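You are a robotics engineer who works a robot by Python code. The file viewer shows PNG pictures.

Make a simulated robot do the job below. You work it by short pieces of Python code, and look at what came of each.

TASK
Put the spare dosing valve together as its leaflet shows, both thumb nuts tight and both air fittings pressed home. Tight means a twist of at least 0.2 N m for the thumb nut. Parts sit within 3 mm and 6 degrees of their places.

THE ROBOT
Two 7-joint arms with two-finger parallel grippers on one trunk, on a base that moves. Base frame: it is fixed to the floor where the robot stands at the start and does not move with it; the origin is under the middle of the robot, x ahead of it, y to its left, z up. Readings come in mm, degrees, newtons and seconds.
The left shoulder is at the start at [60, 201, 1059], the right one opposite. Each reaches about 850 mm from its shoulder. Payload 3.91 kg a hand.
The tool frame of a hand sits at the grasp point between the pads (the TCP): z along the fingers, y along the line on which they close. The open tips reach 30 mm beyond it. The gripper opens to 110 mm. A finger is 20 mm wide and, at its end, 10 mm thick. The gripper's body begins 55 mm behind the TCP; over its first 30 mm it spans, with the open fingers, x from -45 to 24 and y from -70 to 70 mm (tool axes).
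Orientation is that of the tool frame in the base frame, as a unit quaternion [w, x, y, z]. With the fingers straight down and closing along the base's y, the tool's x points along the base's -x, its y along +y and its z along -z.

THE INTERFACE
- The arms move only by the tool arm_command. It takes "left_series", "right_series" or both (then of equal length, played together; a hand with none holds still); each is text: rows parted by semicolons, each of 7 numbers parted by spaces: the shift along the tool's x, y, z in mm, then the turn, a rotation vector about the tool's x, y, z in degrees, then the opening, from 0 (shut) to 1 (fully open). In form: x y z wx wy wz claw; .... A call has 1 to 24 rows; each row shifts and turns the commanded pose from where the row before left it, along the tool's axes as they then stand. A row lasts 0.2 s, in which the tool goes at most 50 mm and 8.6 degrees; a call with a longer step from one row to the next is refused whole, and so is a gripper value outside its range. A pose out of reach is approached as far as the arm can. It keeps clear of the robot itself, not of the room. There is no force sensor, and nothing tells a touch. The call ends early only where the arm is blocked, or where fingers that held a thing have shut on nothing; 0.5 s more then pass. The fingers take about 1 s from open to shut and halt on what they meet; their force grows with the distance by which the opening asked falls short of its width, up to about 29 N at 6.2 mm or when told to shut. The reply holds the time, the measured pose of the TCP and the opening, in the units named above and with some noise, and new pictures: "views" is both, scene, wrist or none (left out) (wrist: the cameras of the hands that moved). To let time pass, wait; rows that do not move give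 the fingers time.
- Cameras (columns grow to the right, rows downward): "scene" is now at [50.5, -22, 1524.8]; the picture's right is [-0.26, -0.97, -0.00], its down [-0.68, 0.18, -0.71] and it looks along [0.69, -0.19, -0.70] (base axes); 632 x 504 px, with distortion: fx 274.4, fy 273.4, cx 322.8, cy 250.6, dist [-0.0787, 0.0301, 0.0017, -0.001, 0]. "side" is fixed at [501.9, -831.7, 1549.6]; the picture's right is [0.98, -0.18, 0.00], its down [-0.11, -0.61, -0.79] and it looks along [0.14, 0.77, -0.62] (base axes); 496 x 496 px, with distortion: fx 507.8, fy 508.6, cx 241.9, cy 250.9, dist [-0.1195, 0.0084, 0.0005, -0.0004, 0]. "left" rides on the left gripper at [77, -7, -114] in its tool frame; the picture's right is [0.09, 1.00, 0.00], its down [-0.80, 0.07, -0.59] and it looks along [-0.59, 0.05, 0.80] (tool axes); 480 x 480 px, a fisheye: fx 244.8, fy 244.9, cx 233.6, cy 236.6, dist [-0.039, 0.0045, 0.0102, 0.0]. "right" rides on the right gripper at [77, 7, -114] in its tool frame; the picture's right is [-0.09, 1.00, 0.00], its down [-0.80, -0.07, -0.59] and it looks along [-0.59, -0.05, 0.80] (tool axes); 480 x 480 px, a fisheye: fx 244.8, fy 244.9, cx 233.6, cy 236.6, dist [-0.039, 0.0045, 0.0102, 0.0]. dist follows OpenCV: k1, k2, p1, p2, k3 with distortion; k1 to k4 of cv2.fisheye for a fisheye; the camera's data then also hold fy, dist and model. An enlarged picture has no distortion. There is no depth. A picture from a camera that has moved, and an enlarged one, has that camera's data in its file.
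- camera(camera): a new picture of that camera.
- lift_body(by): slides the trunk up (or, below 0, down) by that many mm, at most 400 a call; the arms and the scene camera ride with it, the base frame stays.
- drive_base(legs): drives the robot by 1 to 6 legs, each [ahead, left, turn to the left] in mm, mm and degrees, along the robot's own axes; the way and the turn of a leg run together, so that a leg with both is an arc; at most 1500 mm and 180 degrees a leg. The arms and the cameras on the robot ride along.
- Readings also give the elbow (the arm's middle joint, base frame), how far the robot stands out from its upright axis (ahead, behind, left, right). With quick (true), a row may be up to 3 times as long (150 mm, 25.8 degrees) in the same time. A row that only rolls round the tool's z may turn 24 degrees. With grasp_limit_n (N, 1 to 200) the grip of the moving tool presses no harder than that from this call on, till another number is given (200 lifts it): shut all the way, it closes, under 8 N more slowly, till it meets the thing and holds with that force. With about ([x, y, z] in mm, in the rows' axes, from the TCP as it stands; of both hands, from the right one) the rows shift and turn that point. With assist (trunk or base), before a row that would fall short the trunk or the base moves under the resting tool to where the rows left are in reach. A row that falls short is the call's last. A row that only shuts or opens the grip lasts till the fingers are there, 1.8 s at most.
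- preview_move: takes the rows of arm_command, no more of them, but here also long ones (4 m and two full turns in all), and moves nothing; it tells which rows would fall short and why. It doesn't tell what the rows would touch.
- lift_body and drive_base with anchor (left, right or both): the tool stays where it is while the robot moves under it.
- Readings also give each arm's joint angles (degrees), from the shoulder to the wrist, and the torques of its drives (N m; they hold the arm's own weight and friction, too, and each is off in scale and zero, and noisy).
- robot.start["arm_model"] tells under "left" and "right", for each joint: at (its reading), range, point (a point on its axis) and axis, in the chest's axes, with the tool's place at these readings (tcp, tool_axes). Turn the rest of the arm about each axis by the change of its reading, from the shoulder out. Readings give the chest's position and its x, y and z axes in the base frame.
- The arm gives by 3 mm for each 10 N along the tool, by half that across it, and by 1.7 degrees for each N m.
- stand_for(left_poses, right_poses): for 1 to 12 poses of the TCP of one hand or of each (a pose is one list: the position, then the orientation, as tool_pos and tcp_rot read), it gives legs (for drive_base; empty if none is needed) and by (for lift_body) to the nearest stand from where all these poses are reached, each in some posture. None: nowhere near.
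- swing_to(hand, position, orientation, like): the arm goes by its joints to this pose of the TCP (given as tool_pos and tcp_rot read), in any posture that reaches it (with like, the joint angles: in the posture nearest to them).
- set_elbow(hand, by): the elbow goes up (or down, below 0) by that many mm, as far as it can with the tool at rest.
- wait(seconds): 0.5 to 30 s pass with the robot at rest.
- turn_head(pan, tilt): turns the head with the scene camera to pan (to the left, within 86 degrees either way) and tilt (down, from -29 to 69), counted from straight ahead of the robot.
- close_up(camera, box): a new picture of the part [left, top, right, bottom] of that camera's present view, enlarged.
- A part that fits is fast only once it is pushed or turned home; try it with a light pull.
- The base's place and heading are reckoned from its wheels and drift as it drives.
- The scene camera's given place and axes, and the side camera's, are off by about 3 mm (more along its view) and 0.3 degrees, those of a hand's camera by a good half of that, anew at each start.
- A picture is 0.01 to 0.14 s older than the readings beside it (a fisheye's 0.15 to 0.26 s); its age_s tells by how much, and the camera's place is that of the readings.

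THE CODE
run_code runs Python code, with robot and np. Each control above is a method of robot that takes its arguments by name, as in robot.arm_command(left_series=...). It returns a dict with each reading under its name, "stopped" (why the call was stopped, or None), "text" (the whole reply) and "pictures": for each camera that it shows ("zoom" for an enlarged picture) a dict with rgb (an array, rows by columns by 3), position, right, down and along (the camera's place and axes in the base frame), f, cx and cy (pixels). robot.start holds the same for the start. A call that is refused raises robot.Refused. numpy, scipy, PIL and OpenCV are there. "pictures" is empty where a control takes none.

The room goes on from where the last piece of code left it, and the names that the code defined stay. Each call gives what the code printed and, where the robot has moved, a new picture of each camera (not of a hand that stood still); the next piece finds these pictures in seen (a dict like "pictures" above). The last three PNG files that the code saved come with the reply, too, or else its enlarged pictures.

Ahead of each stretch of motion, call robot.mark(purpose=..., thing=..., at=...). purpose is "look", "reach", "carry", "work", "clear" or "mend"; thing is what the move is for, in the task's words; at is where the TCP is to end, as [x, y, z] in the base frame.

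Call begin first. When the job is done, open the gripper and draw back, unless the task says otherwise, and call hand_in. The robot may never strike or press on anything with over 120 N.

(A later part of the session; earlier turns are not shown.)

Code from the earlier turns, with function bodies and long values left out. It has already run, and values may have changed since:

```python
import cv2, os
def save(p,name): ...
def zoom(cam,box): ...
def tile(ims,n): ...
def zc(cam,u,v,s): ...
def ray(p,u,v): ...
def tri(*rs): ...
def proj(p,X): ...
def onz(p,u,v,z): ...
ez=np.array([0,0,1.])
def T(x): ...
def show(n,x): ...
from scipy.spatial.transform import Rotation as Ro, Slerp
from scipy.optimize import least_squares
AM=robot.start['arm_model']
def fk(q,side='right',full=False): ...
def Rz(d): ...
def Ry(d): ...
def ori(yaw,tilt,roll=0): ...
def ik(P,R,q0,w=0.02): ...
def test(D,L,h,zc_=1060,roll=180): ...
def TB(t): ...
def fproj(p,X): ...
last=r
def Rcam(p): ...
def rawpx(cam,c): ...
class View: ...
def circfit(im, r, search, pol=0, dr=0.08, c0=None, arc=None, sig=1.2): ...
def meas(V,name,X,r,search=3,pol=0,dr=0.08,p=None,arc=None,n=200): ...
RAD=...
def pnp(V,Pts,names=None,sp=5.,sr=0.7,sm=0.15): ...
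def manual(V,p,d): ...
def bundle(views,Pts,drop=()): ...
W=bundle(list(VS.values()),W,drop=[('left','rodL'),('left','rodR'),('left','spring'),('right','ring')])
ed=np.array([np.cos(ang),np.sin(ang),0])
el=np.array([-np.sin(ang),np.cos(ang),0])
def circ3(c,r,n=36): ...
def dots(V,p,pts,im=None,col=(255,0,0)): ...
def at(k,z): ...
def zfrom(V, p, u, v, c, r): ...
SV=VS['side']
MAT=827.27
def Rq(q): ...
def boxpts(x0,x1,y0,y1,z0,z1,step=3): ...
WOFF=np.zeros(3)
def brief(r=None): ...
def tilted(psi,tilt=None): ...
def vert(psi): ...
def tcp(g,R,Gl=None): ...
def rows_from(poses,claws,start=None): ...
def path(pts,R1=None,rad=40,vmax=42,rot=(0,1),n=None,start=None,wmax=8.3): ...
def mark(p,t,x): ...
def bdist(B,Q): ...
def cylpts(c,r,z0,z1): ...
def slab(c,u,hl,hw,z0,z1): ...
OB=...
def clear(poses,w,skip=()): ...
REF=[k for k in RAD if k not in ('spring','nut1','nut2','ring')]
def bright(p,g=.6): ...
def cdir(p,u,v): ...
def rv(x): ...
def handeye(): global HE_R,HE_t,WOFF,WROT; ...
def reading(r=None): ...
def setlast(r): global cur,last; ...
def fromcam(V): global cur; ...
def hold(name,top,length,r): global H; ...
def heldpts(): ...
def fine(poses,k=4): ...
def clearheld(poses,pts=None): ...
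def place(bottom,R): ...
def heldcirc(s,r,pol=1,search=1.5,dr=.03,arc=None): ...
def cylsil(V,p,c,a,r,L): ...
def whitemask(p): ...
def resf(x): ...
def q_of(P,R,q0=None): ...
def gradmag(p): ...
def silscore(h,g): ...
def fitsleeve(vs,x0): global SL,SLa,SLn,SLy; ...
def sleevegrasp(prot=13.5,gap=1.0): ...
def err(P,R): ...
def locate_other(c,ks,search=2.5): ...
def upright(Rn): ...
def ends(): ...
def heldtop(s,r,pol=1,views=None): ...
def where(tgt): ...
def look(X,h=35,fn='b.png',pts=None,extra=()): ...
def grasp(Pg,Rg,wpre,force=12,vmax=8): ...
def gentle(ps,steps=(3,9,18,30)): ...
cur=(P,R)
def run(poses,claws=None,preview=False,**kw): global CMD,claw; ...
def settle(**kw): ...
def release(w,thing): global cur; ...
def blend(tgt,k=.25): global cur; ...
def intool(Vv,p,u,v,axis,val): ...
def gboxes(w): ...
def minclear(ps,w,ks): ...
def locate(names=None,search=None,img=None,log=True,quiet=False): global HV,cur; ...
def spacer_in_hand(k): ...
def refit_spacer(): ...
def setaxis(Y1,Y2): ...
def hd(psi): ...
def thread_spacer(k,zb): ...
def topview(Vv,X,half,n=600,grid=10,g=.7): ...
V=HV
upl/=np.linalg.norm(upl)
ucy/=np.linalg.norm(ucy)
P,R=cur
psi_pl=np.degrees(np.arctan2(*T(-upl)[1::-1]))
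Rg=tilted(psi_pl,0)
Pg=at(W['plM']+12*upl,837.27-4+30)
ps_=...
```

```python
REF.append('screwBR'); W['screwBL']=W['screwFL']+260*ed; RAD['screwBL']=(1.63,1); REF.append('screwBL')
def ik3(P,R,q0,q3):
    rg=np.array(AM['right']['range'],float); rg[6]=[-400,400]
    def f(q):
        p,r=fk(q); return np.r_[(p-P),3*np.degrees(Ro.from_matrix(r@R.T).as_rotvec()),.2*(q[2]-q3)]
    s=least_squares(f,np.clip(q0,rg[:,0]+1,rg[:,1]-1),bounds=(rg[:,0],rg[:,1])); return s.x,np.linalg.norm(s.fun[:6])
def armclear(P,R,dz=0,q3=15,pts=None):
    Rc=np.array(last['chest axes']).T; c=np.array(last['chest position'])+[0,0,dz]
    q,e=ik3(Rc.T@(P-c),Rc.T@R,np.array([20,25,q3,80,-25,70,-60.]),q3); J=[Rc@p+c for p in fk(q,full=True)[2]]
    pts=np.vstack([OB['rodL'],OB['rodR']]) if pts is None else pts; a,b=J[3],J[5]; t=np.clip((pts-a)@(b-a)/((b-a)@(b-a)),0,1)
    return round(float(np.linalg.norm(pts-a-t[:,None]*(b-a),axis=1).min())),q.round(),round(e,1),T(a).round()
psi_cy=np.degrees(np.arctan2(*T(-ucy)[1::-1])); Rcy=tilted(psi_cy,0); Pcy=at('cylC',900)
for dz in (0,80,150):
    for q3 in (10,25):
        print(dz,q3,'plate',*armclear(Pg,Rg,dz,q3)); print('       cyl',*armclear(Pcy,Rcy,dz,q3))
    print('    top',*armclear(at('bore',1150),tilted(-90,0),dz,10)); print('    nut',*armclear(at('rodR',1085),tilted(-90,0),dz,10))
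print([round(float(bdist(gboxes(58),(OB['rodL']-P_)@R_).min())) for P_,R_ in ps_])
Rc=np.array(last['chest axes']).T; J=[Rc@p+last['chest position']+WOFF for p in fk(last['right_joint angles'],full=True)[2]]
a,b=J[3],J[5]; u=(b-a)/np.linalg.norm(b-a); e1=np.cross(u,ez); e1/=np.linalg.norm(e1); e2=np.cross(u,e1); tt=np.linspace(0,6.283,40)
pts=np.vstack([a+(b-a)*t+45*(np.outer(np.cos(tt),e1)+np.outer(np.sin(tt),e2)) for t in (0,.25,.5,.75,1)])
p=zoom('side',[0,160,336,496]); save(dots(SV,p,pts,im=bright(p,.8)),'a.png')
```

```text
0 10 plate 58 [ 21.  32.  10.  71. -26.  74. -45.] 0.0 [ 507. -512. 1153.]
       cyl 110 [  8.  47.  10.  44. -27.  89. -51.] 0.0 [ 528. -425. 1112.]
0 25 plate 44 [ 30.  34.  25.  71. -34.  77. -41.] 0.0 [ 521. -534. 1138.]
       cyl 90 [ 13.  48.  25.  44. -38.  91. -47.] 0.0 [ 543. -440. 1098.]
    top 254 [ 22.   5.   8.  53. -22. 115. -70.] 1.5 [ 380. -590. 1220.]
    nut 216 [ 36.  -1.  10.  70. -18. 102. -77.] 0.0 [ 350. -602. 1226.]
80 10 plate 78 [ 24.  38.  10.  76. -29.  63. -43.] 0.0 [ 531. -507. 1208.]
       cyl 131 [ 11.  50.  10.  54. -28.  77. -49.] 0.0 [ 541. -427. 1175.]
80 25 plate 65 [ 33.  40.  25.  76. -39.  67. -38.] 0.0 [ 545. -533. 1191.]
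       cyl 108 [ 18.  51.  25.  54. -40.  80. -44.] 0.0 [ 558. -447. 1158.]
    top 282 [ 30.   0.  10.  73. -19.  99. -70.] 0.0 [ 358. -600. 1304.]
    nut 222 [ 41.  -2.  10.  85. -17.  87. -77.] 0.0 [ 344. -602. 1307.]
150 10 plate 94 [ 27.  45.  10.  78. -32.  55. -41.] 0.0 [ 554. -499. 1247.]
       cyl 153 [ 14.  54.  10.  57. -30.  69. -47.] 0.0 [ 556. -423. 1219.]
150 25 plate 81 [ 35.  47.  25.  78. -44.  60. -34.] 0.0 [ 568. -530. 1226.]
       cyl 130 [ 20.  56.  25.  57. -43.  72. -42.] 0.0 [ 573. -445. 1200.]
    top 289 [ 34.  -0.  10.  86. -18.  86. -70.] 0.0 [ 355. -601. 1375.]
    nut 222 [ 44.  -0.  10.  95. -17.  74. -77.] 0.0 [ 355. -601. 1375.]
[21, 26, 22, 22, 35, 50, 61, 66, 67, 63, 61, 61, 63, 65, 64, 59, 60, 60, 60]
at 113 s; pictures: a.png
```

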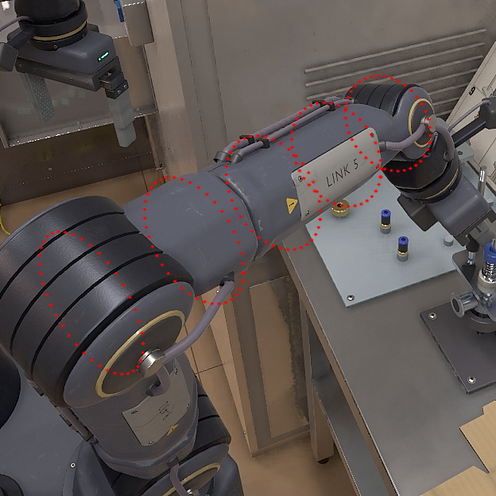

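```python
def forearm():
    P,R=cur; a=np.array(last['right_elbow'])+WOFF; b=P-205*R[:,2]; pts=np.vstack([OB['rodL'],OB['rodR']]); t=np.clip((pts-a)@(b-a)/((b-a)@(b-a)),0,1)
    print('  forearm axis to rods',round(float(np.linalg.norm(pts-a-t[:,None]*(b-a),axis=1).min())))
P,R=cur
release(21,'spacer')
Pm=P-34*ed+110*el+[0,0,22]; Rm=R@Ro.from_rotvec(.2*Ro.from_matrix(R.T@Rg).as_rotvec()).as_matrix()
ps_=path([P-46*hd(2)+[0,0,18],Pm],Rm,rad=22,vmax=30,rot=(.45,1)); clear(fine(ps_),22)
mark('reach','plate',Pg); run(ps_,[21/110]*3+[58/110]*(len(ps_)-3))
setlast(robot.lift_body(by=130,anchor='right')); brief()
V=locate(search=4); CMD=cur
ps_=path([Pg+[0,0,100]+5*el-15*ed,Pg+[0,0,55],Pg+[0,0,22]],Rg,rad=30,vmax=30,rot=(0,.8)); clear(fine(ps_),58)
run(ps_); V=settle(search=3,img='a.png'); err(*ps_[-1]); forearm()
Z,rr,sc,i2=meas(SV,'stem',W['stem'],3,search=2.5,dr=.03); print('stem',T(Z-W['stem']),T(Z-W['bore']),rr,sc)
p=SV.shot(at('bore',1000),90)
save(tile([bright(V.shot(W['plM'],60)),dots(SV,p,circ3(at('rodL',983.1),7.1))],2),'b.png')
```

```text
t 113.6 stopped None pos [724.1, -320.5, 992.1] w 21.5 q [28.4, -14.6, 13.1, 110.9, -36.1, 51.0, -142.0] tau [-1.76, -3.44, 2.0, -4.74, -0.38, -0.47, 0.05] chest z 906.9 elbow [ 276. -620. 1230.]
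  clearance {'spL': 2.6, 'stack': 3.5, 'rodL': 6.6, 'stem': 6.8, 'rodR': 19.7, 'flange': 31.0}
t 115.5 stopped None pos [667.3, -217.6, 1013.9] w 57.4 q [28.1, 0.0, 39.8, 99.9, -45.4, 74.8, -98.2] tau [-2.41, -5.45, 2.05, -4.5, -0.46, -0.26, 0.01] chest z 910.1 elbow [ 358. -600. 1229.]
t 118.0 stopped None pos [667.9, -217.5, 1012.8] w 57.4 q [31.3, 8.8, 37.7, 116.6, -60.0, 57.8, -80.2] tau [-3.04, -6.5, 2.96, -3.97, -0.42, 0.04, 0.01] chest z 1038.7 elbow [ 405. -587. 1345.]
  locate 12 pts, worst 0.12 dropped ['bsFR', 'bsBR', 'screwBL'] minus reading [-3.73 -0.56  1.8 ] [ 0.03 -0.03 -0.21]
  clearance {'plate': 13.9, 'rails': 18.4, 'peg2': 22.3, 'mat': 28.0, 'pegs': 30.8, 'leaflet': 38.7}
t 121.3 stopped None pos [795.9, -171.1, 885.0] w 57.4 q [34.3, 42.5, 25.4, 77.1, -41.4, 63.6, -36.3] tau [-5.32, -12.44, 4.54, -2.94, -0.08, -0.05, 0.02] chest z 1038.6 elbow [ 557. -533. 1228.]
  locate 6 pts, worst 0.15 dropped [] minus reading [-3.1   0.89  1.16] [-0.04 -0.02 -0.08]
  actual minus commanded [ 1.17  0.2   0.79  0.01 -0.27 -0.03]
  pose error [1.17 0.2  0.79] [ 0.01 -0.27 -0.03]
  forearm axis to rods 92
stem [ 0.   -0.01  0.  ] [ 0.81 -0.57 69.04] 2.9429542002807083 0.7016906503776912
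at 122 s; pictures: scene, right, left, side, a.png, b.png
```

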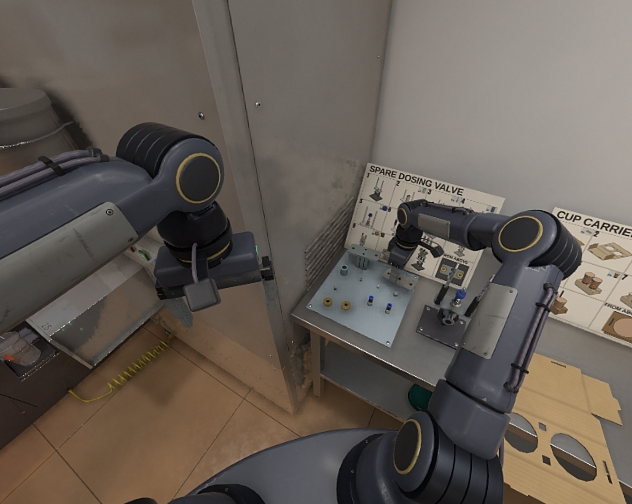

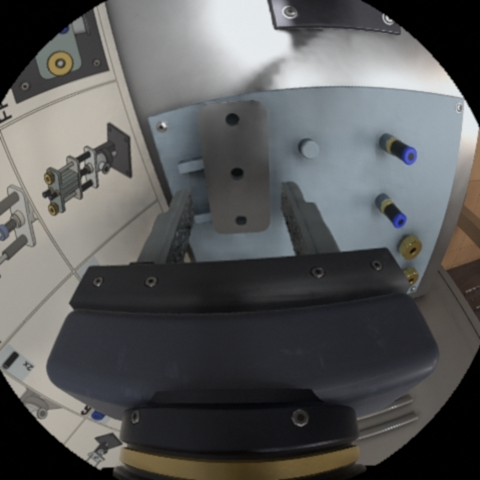

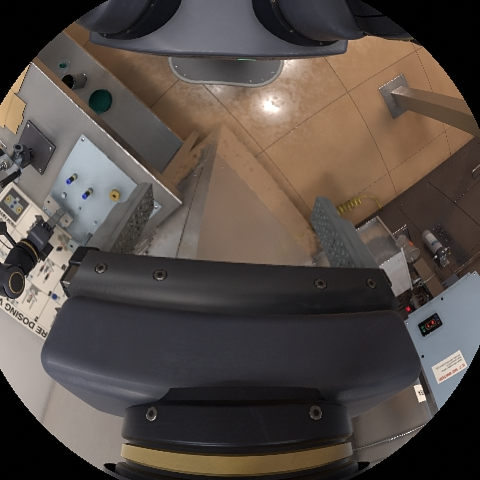

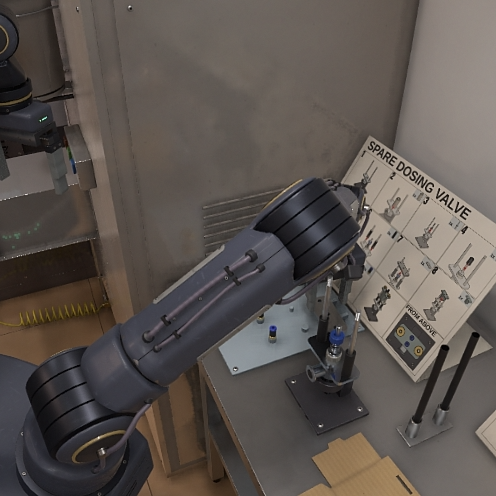

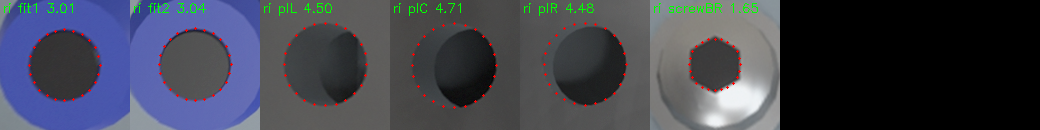

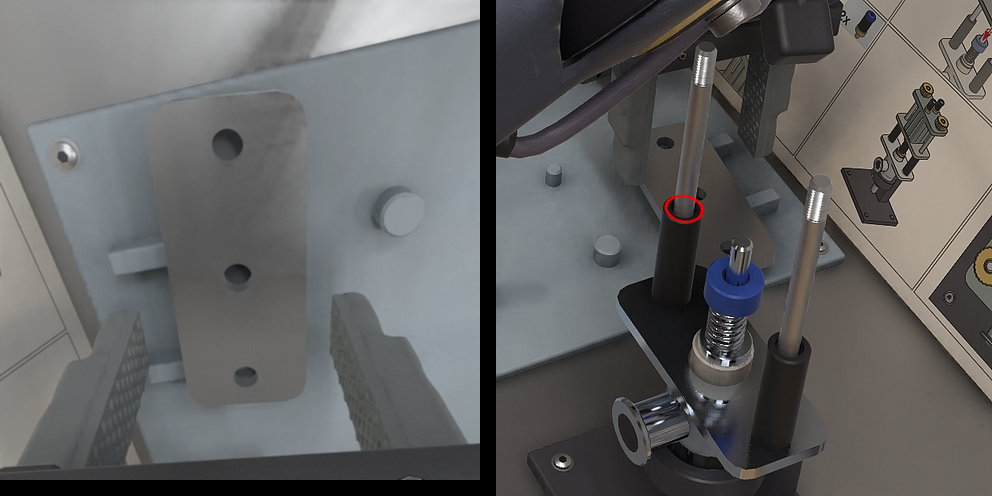

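```python
for k in ('plL','plC','plR'): REF.remove(k)
blend(ps_[-1][0]); grasp(Pg,Rg,52,force=20)
V=settle(names=REF+['plL','plC','plR'],search=2.5); err(Pg,Rg); forearm()
def holes(ks,z,search=2):
    out={}; ims=[]
    for k in ks:
        Y,rr,sc,im=meas(HV,'held',at(k,z),RAD[k][0],search=search,pol=0,dr=.01); print('  ',k,T(Y-at(k,z)),round(rr,2),round(sc,2)); out[k]=(Y-cur[0])@cur[1]; ims.append(im)
    return out,ims
HP,ims=holes(['plL','plC','plR'],843.27); print(HP); Hn=ez@cur[1]
PTS=(OB.pop('plate')-cur[0])@cur[1]
BOX2=[160,110,320,270]; ref0=zoom('right',BOX2); save(tile([bright(ref0),tile(ims,2)],2),'b.png')
def frame_for(L,Rr,n):
    u=(L-Rr)-((L-Rr)@n)*n; u/=np.linalg.norm(u); return np.array([el,np.cross(ez,el),ez]).T@np.array([u,np.cross(n,u),n])
def place2(L,Rr,n,z): 
    R=frame_for(L,Rr,n); return at('bore',z)-R@((L+Rr)/2),R
Pv,Rv=place2(HP['plL'],HP['plR'],Hn,1068.16+6+5); P=cur[0]
ps_=gentle(path([P+[0,0,130],Pv+130*el+50*ed+[0,0,30],Pv+[0,0,26],Pv],Rv,rad=45,vmax=34,rot=(.2,.8)),(3,9,18))
clear(fine(ps_),44); clearheld(ps_,PTS); clearheld(ps_[:-3],PTS); run(ps_,preview=True)
```

```text
clearance {'plate': 3.6, 'rails': 4.3, 'mat': 6.0, 'peg2': 15.4, 'pegs': 27.1, 'leaflet': 30.8}
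t 124.6 stopped None pos [796.5, -170.9, 861.5] w 43.8 q [34.6, 44.5, 24.4, 77.5, -42.1, 61.2, -35.9] tau [-4.74, -12.37, 4.04, -2.94, -0.2, 0.0, 0.03] chest z 1038.6 elbow [ 559. -528. 1220.]
  locate 3 pts, worst 0.08 dropped ['plR', 'screwBR', 'plL'] minus reading [-4.42  0.99  1.7 ] [ 0.11  0.1  -0.37]
  actual minus commanded [ 1.3   0.76  0.71  0.18 -0.26 -0.19]
  pose error [ 0.31  0.61 -0.07] [ 0.18  0.01 -0.16]
  forearm axis to rods 78
   plL [ 0.32 -0.3   0.  ] 4.49 0.9
   plC [ 0.04 -0.08  0.  ] 4.69 0.76
   plR [0.05 0.1  0.  ] 4.47 0.76
{'plL': array([-25.02,  -0.04,  20.  ]), 'plC': array([12.78, -0.01, 19.89]), 'plR': array([50.58,  0.05, 19.77])}
  clearance {'rails': 5.2, 'mat': 6.6, 'peg2': 19.1, 'rodL': 22.7, 'pegs': 29.8, 'leaflet': 34.3}
  load clearance {'rails': 0.8, 'rodR': 9.4, 'rodL': 9.6, 'peg2': 23.5, 'cyl': 26.2}
  load clearance {'rails': 0.8, 'peg2': 23.5, 'cyl': 26.2, 'rodL': 32.4, 'pegs': 32.5}
17 every row is in reach
at 125 s; pictures: scene, right, side, b.png
```

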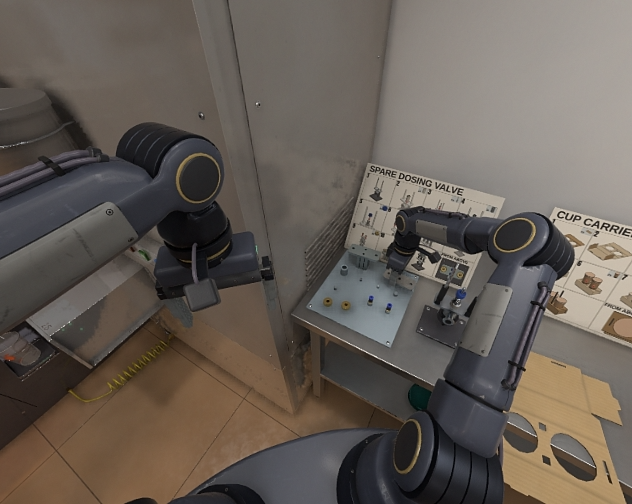

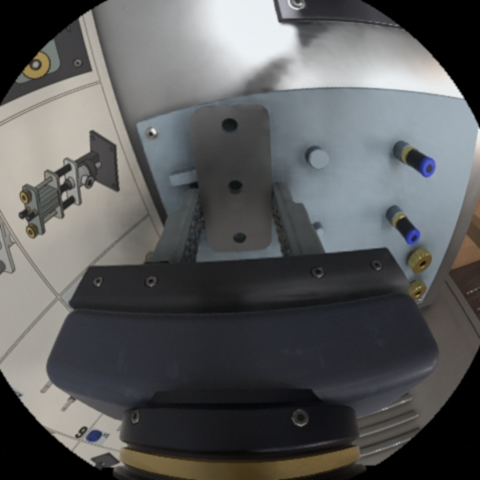

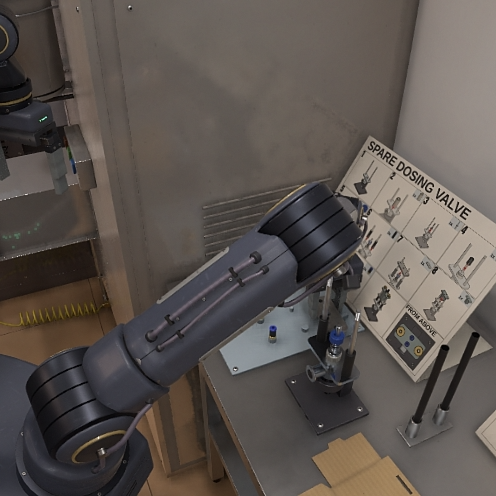

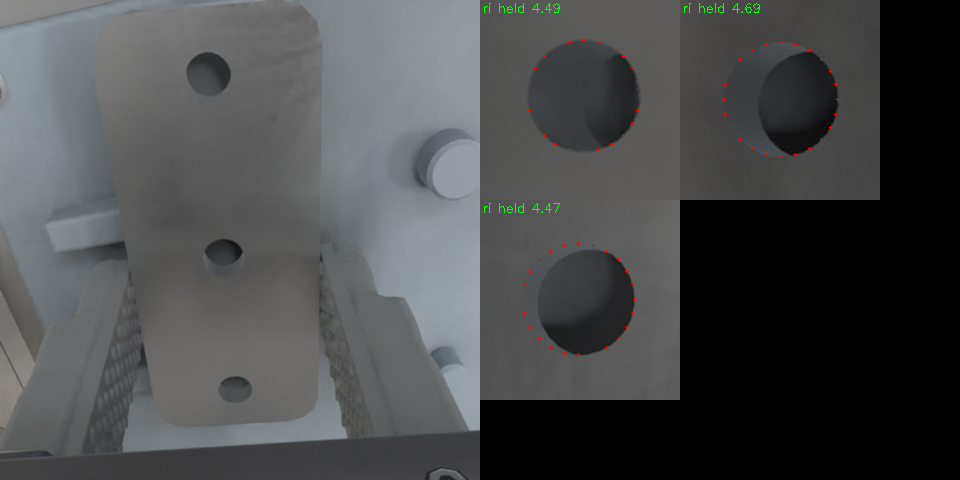

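```python
Pf=Pv+TB([1.5,-.3,0])
ps_=gentle(path([P+[0,0,130],Pf+130*el+50*ed+[0,0,30],Pf+[0,0,26],Pf],Rv,rad=45,vmax=32,rot=(.2,.8)),(3,9,18))
mark('carry','plate',Pv-[0,0,83]); run(ps_)
NR=[k for k in REF if k not in ('rodL','rodR')]
V=settle(names=NR,search=3,img='a.png'); err(Pv,Rv)
P,R=cur; pts=np.vstack([circ3(P+R@HP[k],4.5,12) for k in HP])
CV=locate_other('scene',['screwFL','screwFR','fit1','fit2','bsFL','bsFR','cylL','cylR','stem'],3)
X=at('bore',1075); p=CV.shot(X,55)
look(X,58,pts=pts,extra=[dots(CV,p,pts),bright(zoom('right',BOX2))])
```

```text
t 128.9 stopped None pos [736.1, -344.2, 1101.0] w 43.8 q [48.0, 1.6, 24.3, 89.3, -19.5, 81.5, -68.2] tau [-2.64, -7.96, 2.26, -5.01, -0.08, 0.01, 0.01] chest z 1038.1 elbow [ 367. -600. 1352.]
  locate 4 pts, worst 0.02 dropped ['fit1', 'fit2', 'bsFL', 'bsBL'] minus reading [-4.32  1.02  0.8 ] [ 0.08  0.12 -0.19]
  actual minus commanded [-0.28 -0.79  2.5  -0.16 -0.22  0.06]
  pose error [ 1.53 -1.41  2.72] [-0.34  0.04  0.25]
scene [-0.09  0.05 -0.04 -0.01  0.   -0.  ] {'screwFL': 0.05, 'screwFR': 0.02, 'fit1': 0.03, 'fit2': 0.02, 'bsFL': 0.04, 'bsFR': 0.02, 'cylL': 0.03, 'cylR': 0.05, 'stem': 0.02}
at 129 s; pictures: scene, right, side, a.png, b.png
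```

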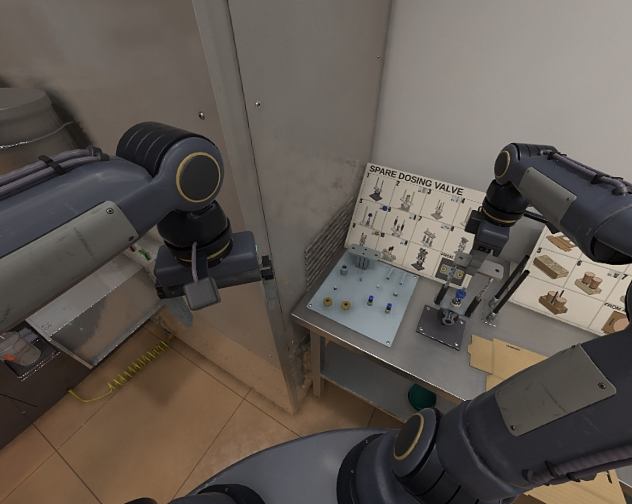

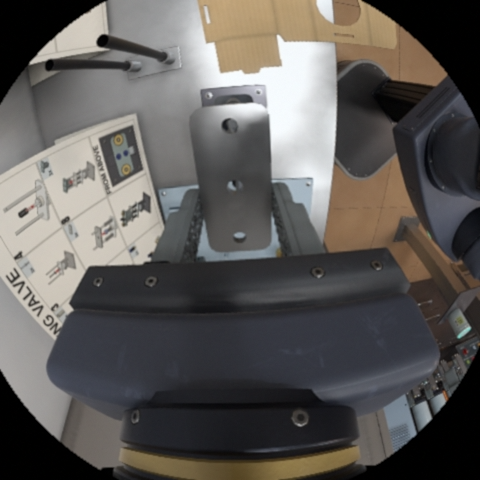

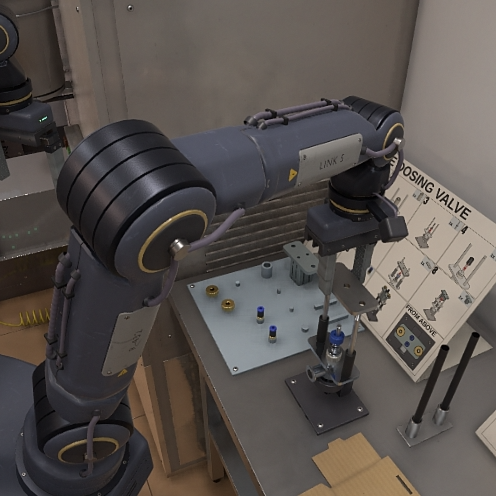

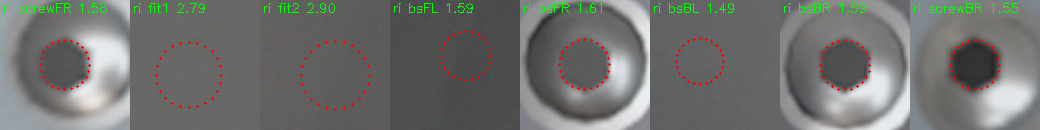

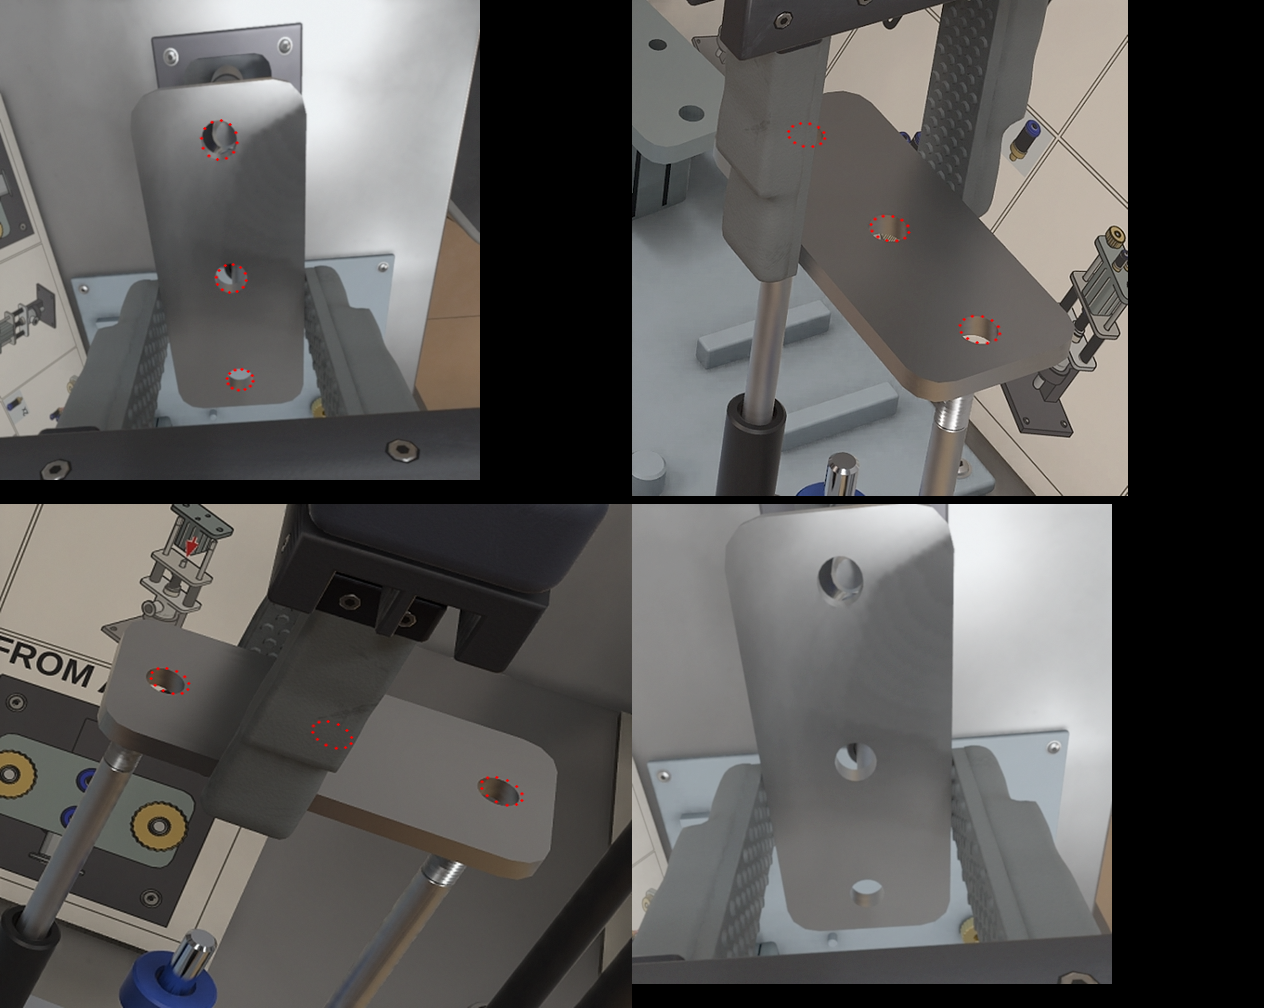

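```python
def fitpair(obs,L,Rr,rad={'L':4.5,'C':4.7,'R':4.5}):
    P,R=cur; X={'L':P+R@L,'R':P+R@Rr}; X['C']=(X['L']+X['R'])/2; rs=[]; ims=[]
    for Vv,k,w in obs:
        Y,rr,sc,im=meas(Vv,'held',X[k],rad[k],search=2,dr=.01); rs.append((k,Vv.o,Vv.obs.pop('held')@Vv.R,w)); ims.append(im)
    def res(x):
        Q={'L':x[:3],'R':x[3:],'C':(x[:3]+x[3:])/2}
        return np.r_[np.concatenate([w*np.cross(Q[k]-o,d) for k,o,d,w in rs]),np.linalg.norm(x[:3]-x[3:])-76]/.05
    s=least_squares(res,np.r_[X['L'],X['R']],loss='soft_l1'); a,b=s.x[:3],s.x[3:]
    print('  holes minus rods',T(a-W['rodL']),T(b-W['rodR']),'res',np.linalg.norm(s.fun[:-1].reshape(-1,3),axis=1)*.05)
    return (a-P)@R,(b-P)@R,ims
OBS=lambda:[(SV,'C',1),(SV,'R',1),(CV,'L',1),(CV,'R',1),(HV,'L',.3),(HV,'R',.3)]
HL,HR,ims=fitpair(OBS(),HP['plL'],HP['plR']); print(HL,HR); save(tile(ims,6),'a.png')
```

```text
holes minus rods [ 1.55 -0.9  12.91] [ 1.89 -0.88 13.32] res [0.   0.01 0.02 0.01 0.1  0.09]
[-25.87  -0.19  20.66] [50.14 -0.1  20.47]
at 129 s; pictures: a.png
```

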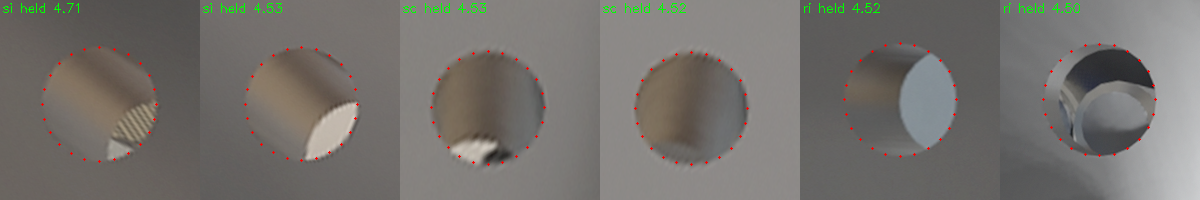

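```python
def normal_for(L,Rr):
    u=(L-Rr)/np.linalg.norm(L-Rr); n=np.array([0,0,-1.]); n=n-(n@u)*u; return n/np.linalg.norm(n)
Hn=normal_for(HL,HR); Pv,Rv=place2(HL,HR,Hn,1068.16+6+2.5)
blend(Pv,.2); run(path([Pv],Rv,n=2))
V=settle(names=['screwFR','bsFR','bsBR','screwBR'],search=3); err(Pv,Rv)
HL,HR,ims=fitpair(OBS(),HL,HR); save(tile(ims,6),'a.png')
```

```text
t 130.5 stopped None pos [734.1, -343.9, 1097.1] w 43.8 q [48.2, 1.3, 24.1, 90.4, -18.7, 80.2, -67.8] tau [-2.54, -7.3, 2.22, -4.72, -0.08, 0.04, 0.03] chest z 1038.1 elbow [ 366. -598. 1353.]
  locate 4 pts, worst 0.01 dropped [] minus reading [-3.98 -1.13  1.2 ] [-0.02  0.03 -0.06]
  actual minus commanded [-0.26  0.24  1.33  0.07 -0.31 -0.21]
  pose error [ 0.35  0.89 -1.16] [ 0.23 -0.09 -0.27]
  holes minus rods [0.41 0.8  7.28] [0.08 0.81 6.96] res [0.02 0.01 0.01 0.01 0.02 0.04]
at 131 s; pictures: scene, right, side, a.png
```

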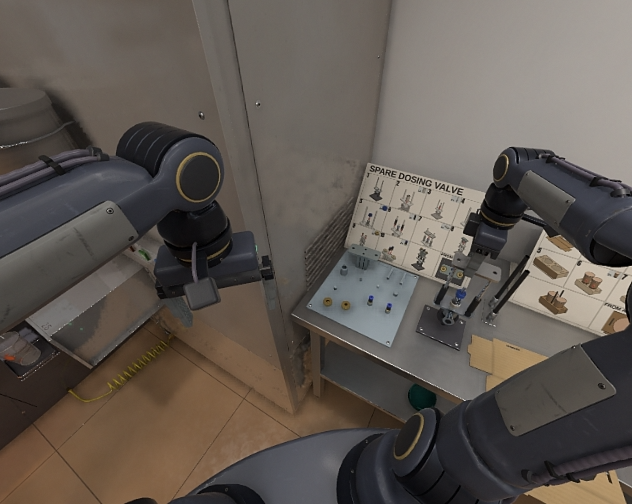

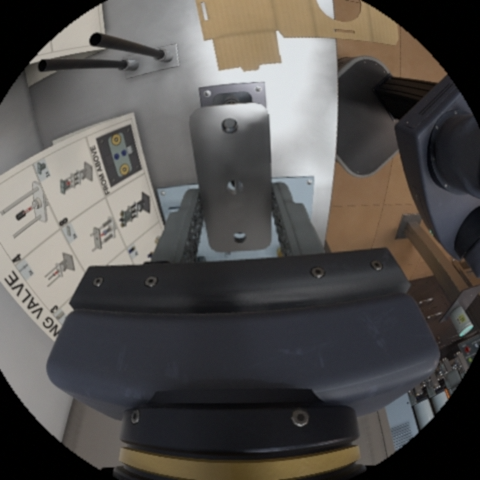

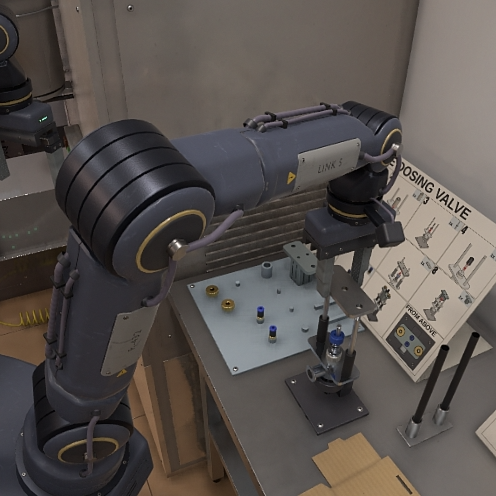

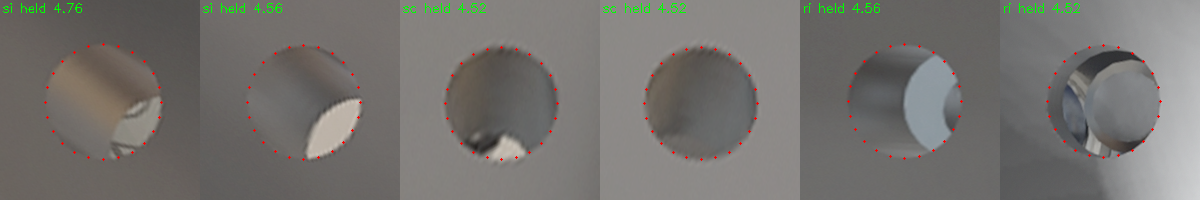

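```python
N4=['screwFR','bsFR','bsBR','screwBR']
Hn=normal_for(HL,HR); P0_,Rv=place2(HL,HR,Hn,1068.16+6+.5); P1,_=place2(HL,HR,Hn,1068.16-6)
blend(P0_,.45); run([(P0_,Rv)]+path([P1],Rv,vmax=3.5,start=(P0_,Rv)))
V=settle(names=N4+['rodL','rodR'],search=3); err(P1,Rv)
P,R=cur; look(at('bore',1060),58,pts=np.vstack([circ3(P+R@x,4.5,12) for x in (HL,HR,(HL+HR)/2)]))
```

```text
t 132.8 stopped None pos [734.1, -343.2, 1080.1] w 43.8 q [48.4, 1.8, 23.5, 92.5, -19.1, 77.6, -67.8] tau [-2.77, -7.86, 2.24, -4.72, -0.03, -0.1, 0.07] chest z 1038.1 elbow [ 367. -601. 1356.]
  locate 6 pts, worst 0.04 dropped [] minus reading [-4.24 -0.69  1.83] [-0.04  0.04 -0.04]
  actual minus commanded [-0.48 -0.3   0.53  0.29 -0.39 -0.44]
  pose error [-0.17 -0.23 -0.8 ] [ 0.22 -0.08 -0.23]
at 133 s; pictures: scene, right, side, b.png
```

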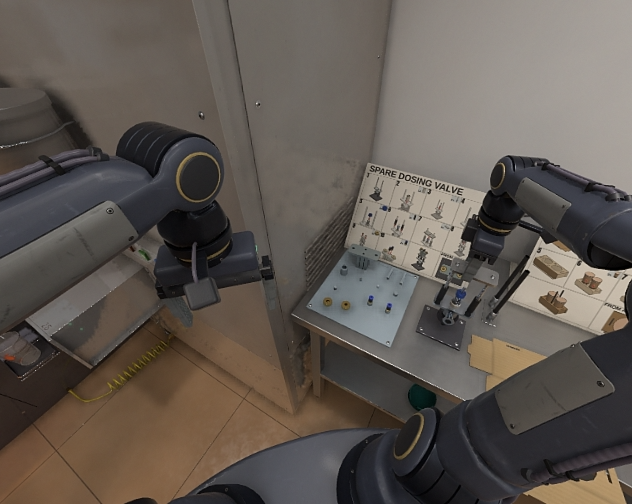

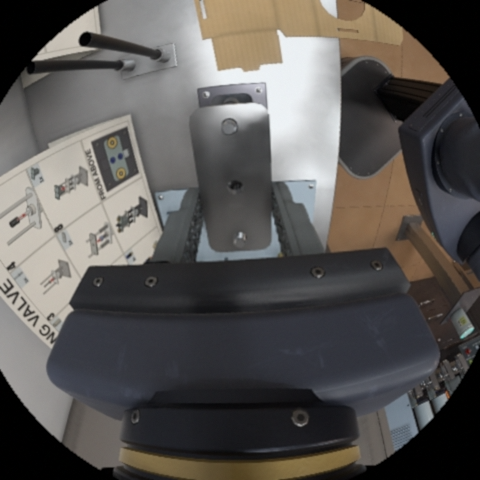

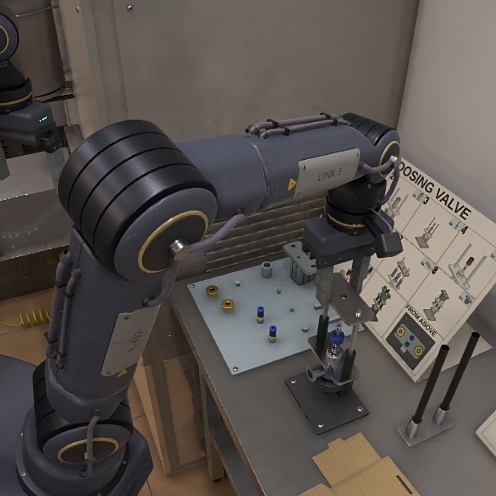

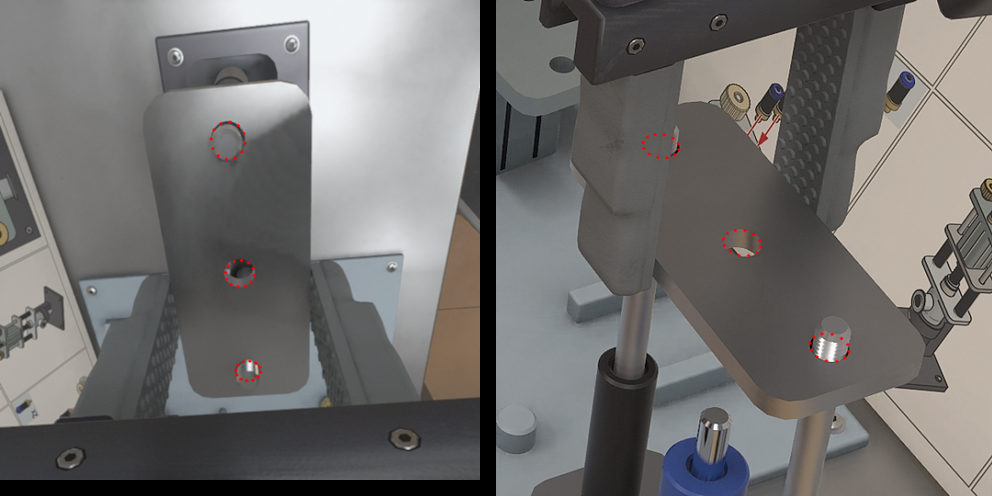

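```python
bias=TB([.25,-.2,0])
P2=place2(HL,HR,Hn,1001.2+6+2.5)[0]+bias; blend(P1,.3)
run(path([P2],Rv,vmax=13)); V=settle(names=N4+['rodR'],search=3); err(P2,Rv)
P,R=cur; print('middle hole minus needle',T(P+R@(HL+HR)/2-W['stem']))
look(at('bore',1005),58,pts=np.vstack([circ3(P+R@x,4.5,12) for x in (HL,HR,(HL+HR)/2)]))
```

```text
t 134.7 stopped None pos [734.9, -344.4, 1029.2] w 43.8 q [48.6, 4.9, 22.1, 98.4, -21.4, 69.3, -66.4] tau [-2.67, -8.01, 2.28, -4.47, -0.22, -0.07, 0.04] chest z 1038.1 elbow [ 386. -602. 1347.]
  locate 5 pts, worst 0.03 dropped [] minus reading [-4.52  0.47  1.08] [ 0.13  0.08 -0.16]
  actual minus commanded [-0.09  0.01  0.74 -0.1  -0.19 -0.14]
  pose error [-0.02 -0.02  0.21] [-0.4  0.2  0.3]
middle hole minus needle [-0.58  0.2   8.79]
at 135 s; pictures: scene, right, side, b.png
```

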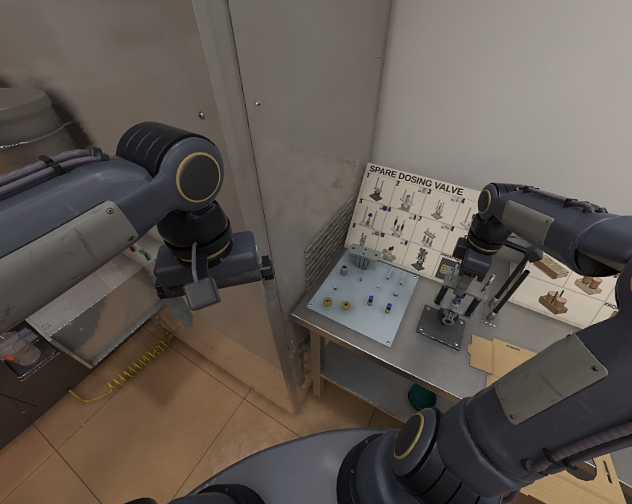

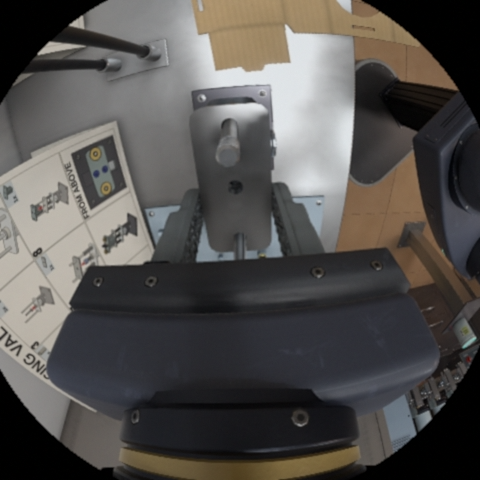

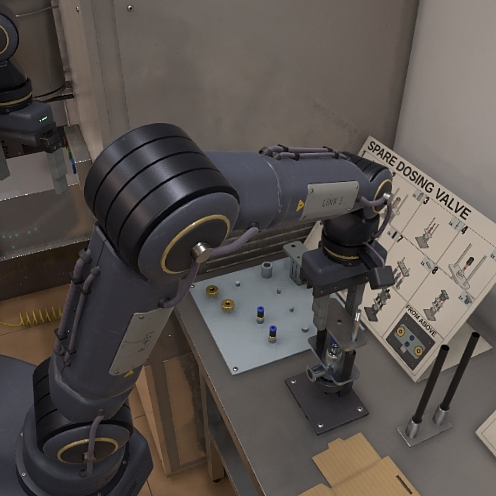

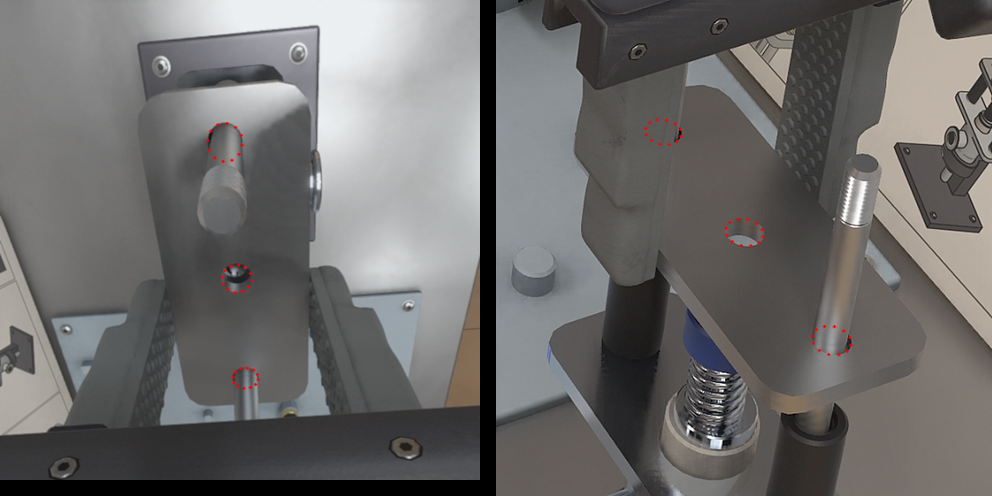

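```python
P3=place2(HL,HR,Hn,996.0)[0]+bias; ps_=path([P3],cur[1],vmax=4); clear(fine(ps_),44)
run(ps_); V=settle(names=N4+['rodR'],search=3); err(P3,Rv)
P,R=cur; look(at('bore',998),45,pts=np.vstack([circ3(P+R@x,4.5,12) for x in (HL,HR,(HL+HR)/2)]))
```

```text
clearance {'rodL': 3.5, 'stack': 12.0, 'stem': 17.3, 'spL': 19.6, 'rodR': 22.6, 'spR': 37.6}
t 136.7 stopped None pos [733.4, -343.8, 1016.1] w 43.8 q [48.7, 5.9, 21.7, 99.8, -22.1, 66.9, -65.9] tau [-2.66, -7.78, 2.07, -4.82, -0.26, -0.06, -0.03] chest z 1038.1 elbow [ 389. -600. 1345.]
  locate 5 pts, worst 0.02 dropped [] minus reading [-2.91 -0.06  0.54] [ 0.15  0.11 -0.1 ]
  actual minus commanded [ 0.28  0.2   0.7  -0.08 -0.16 -0.25]
  pose error [ 0.32  0.22 -0.04] [-0.37  0.23  0.19]
at 137 s; pictures: scene, right, side, b.png
```

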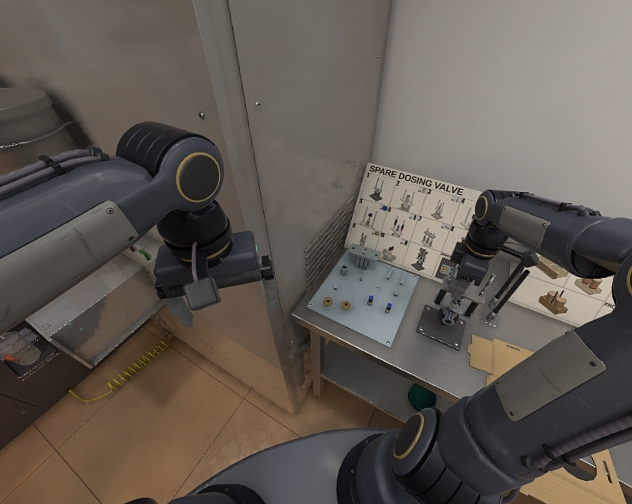

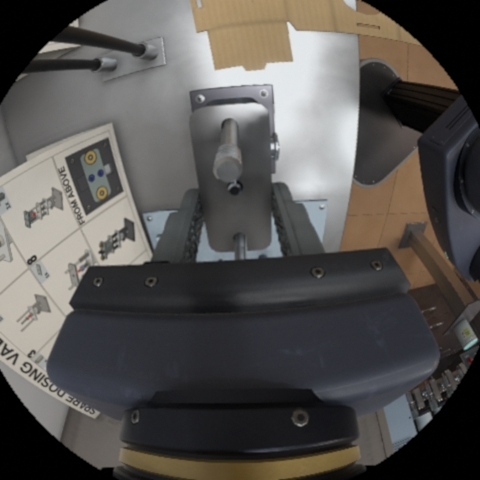

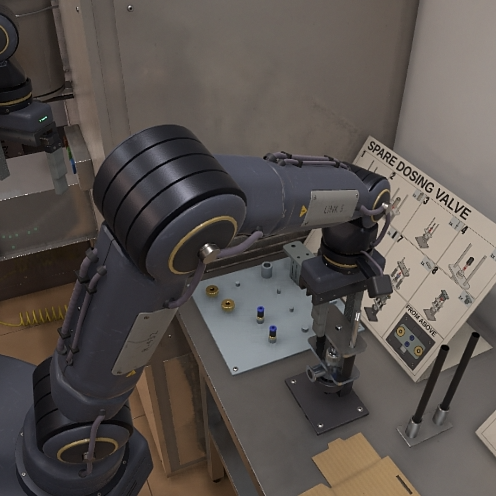

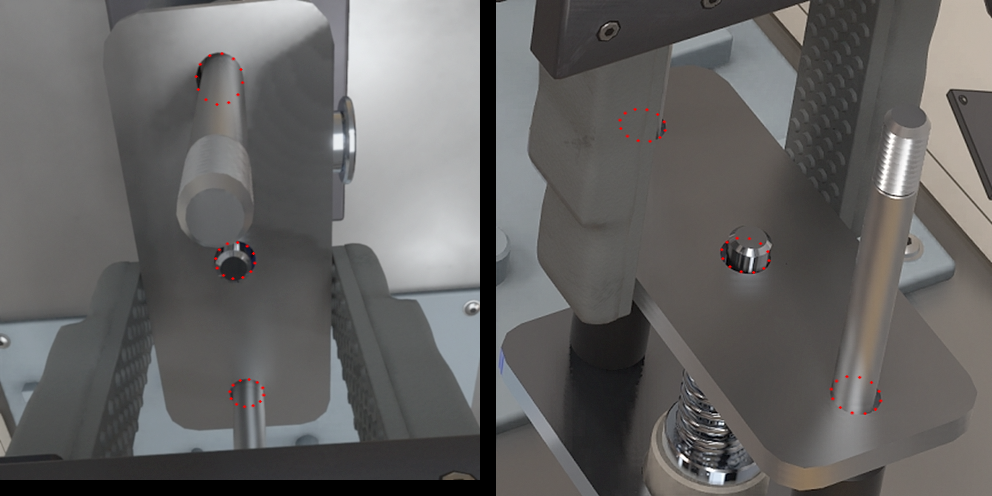

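```python
OB['plate2']=slab('bore',el,50,22,983.2,989.2)
P,R=cur; Rg=Rcy; Pg=at('cylC',906.3)
ps_=path([P+[0,0,38],P+[0,0,30]+125*el+10*ed,Pg+[0,0,85]-25*el-10*ed,Pg+[0,0,50],Pg+[0,0,20]],Rg,rad=30,vmax=32,rot=(.3,.85))
clear(fine(ps_),58); print(min(armclear(P_,R_,0,25)[0] for P_,R_ in ps_),[round(float(bdist(gboxes(58),(OB['rodL']-P_)@R_).min())) for P_,R_ in ps_]); run(ps_,preview=True)
assert minclear(ps_,58,['leaflet','wall'])>20
release(58,'plate'); mark('reach','air cylinder',Pg); run(ps_)
V=settle(search=3,img='a.png'); err(*ps_[-1]); forearm()
p=SV.shot(at('bore',985),60); pts=np.vstack([circ3(at(k,989.15),4.5,12) for k in ('rodL','rodR','bore')]); p2=CV.shot(at('bore',985),60)
save(tile([bright(V.shot(W['cylC'],60)),dots(SV,p,pts),dots(CV,p2,pts)],3),'b.png')
```

```text
clearance {'rodL': 6.2, 'plate2': 6.6, 'cyl': 9.2, 'stack': 19.3, 'rodR': 23.4, 'stem': 24.6}
138 [14, 25, 22, 36, 58, 75, 68, 74, 91, 114, 138, 156, 161, 161]
14 every row is in reach
t 137.9 stopped None pos [734.8, -343.7, 1014.9] w 58.1 q [48.8, 6.0, 21.7, 99.6, -22.0, 67.1, -65.9] tau [-2.93, -7.79, 2.38, -3.7, -0.12, -0.04, 0.02] chest z 1038.1 elbow [ 392. -603. 1342.]
t 141.1 stopped None pos [780.8, -53.3, 925.6] w 58.1 q [20.0, 52.9, 27.6, 55.7, -43.1, 77.4, -42.3] tau [-6.1, -13.41, 4.13, -3.0, -0.08, -0.1, 0.06] chest z 1038.5 elbow [ 567. -451. 1196.]
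  locate 7 pts, worst 0.05 dropped [] minus reading [-3.13 -0.1   1.69] [ 0.22  0.08 -0.14]
  actual minus commanded [ 1.4   0.68  1.79  0.2  -0.49 -0.32]
  pose error [-0.33  1.06  1.19] [ 0.28 -0.33 -0.07]
  forearm axis to rods 134
at 142 s; pictures: scene, right, side, a.png, b.png
```

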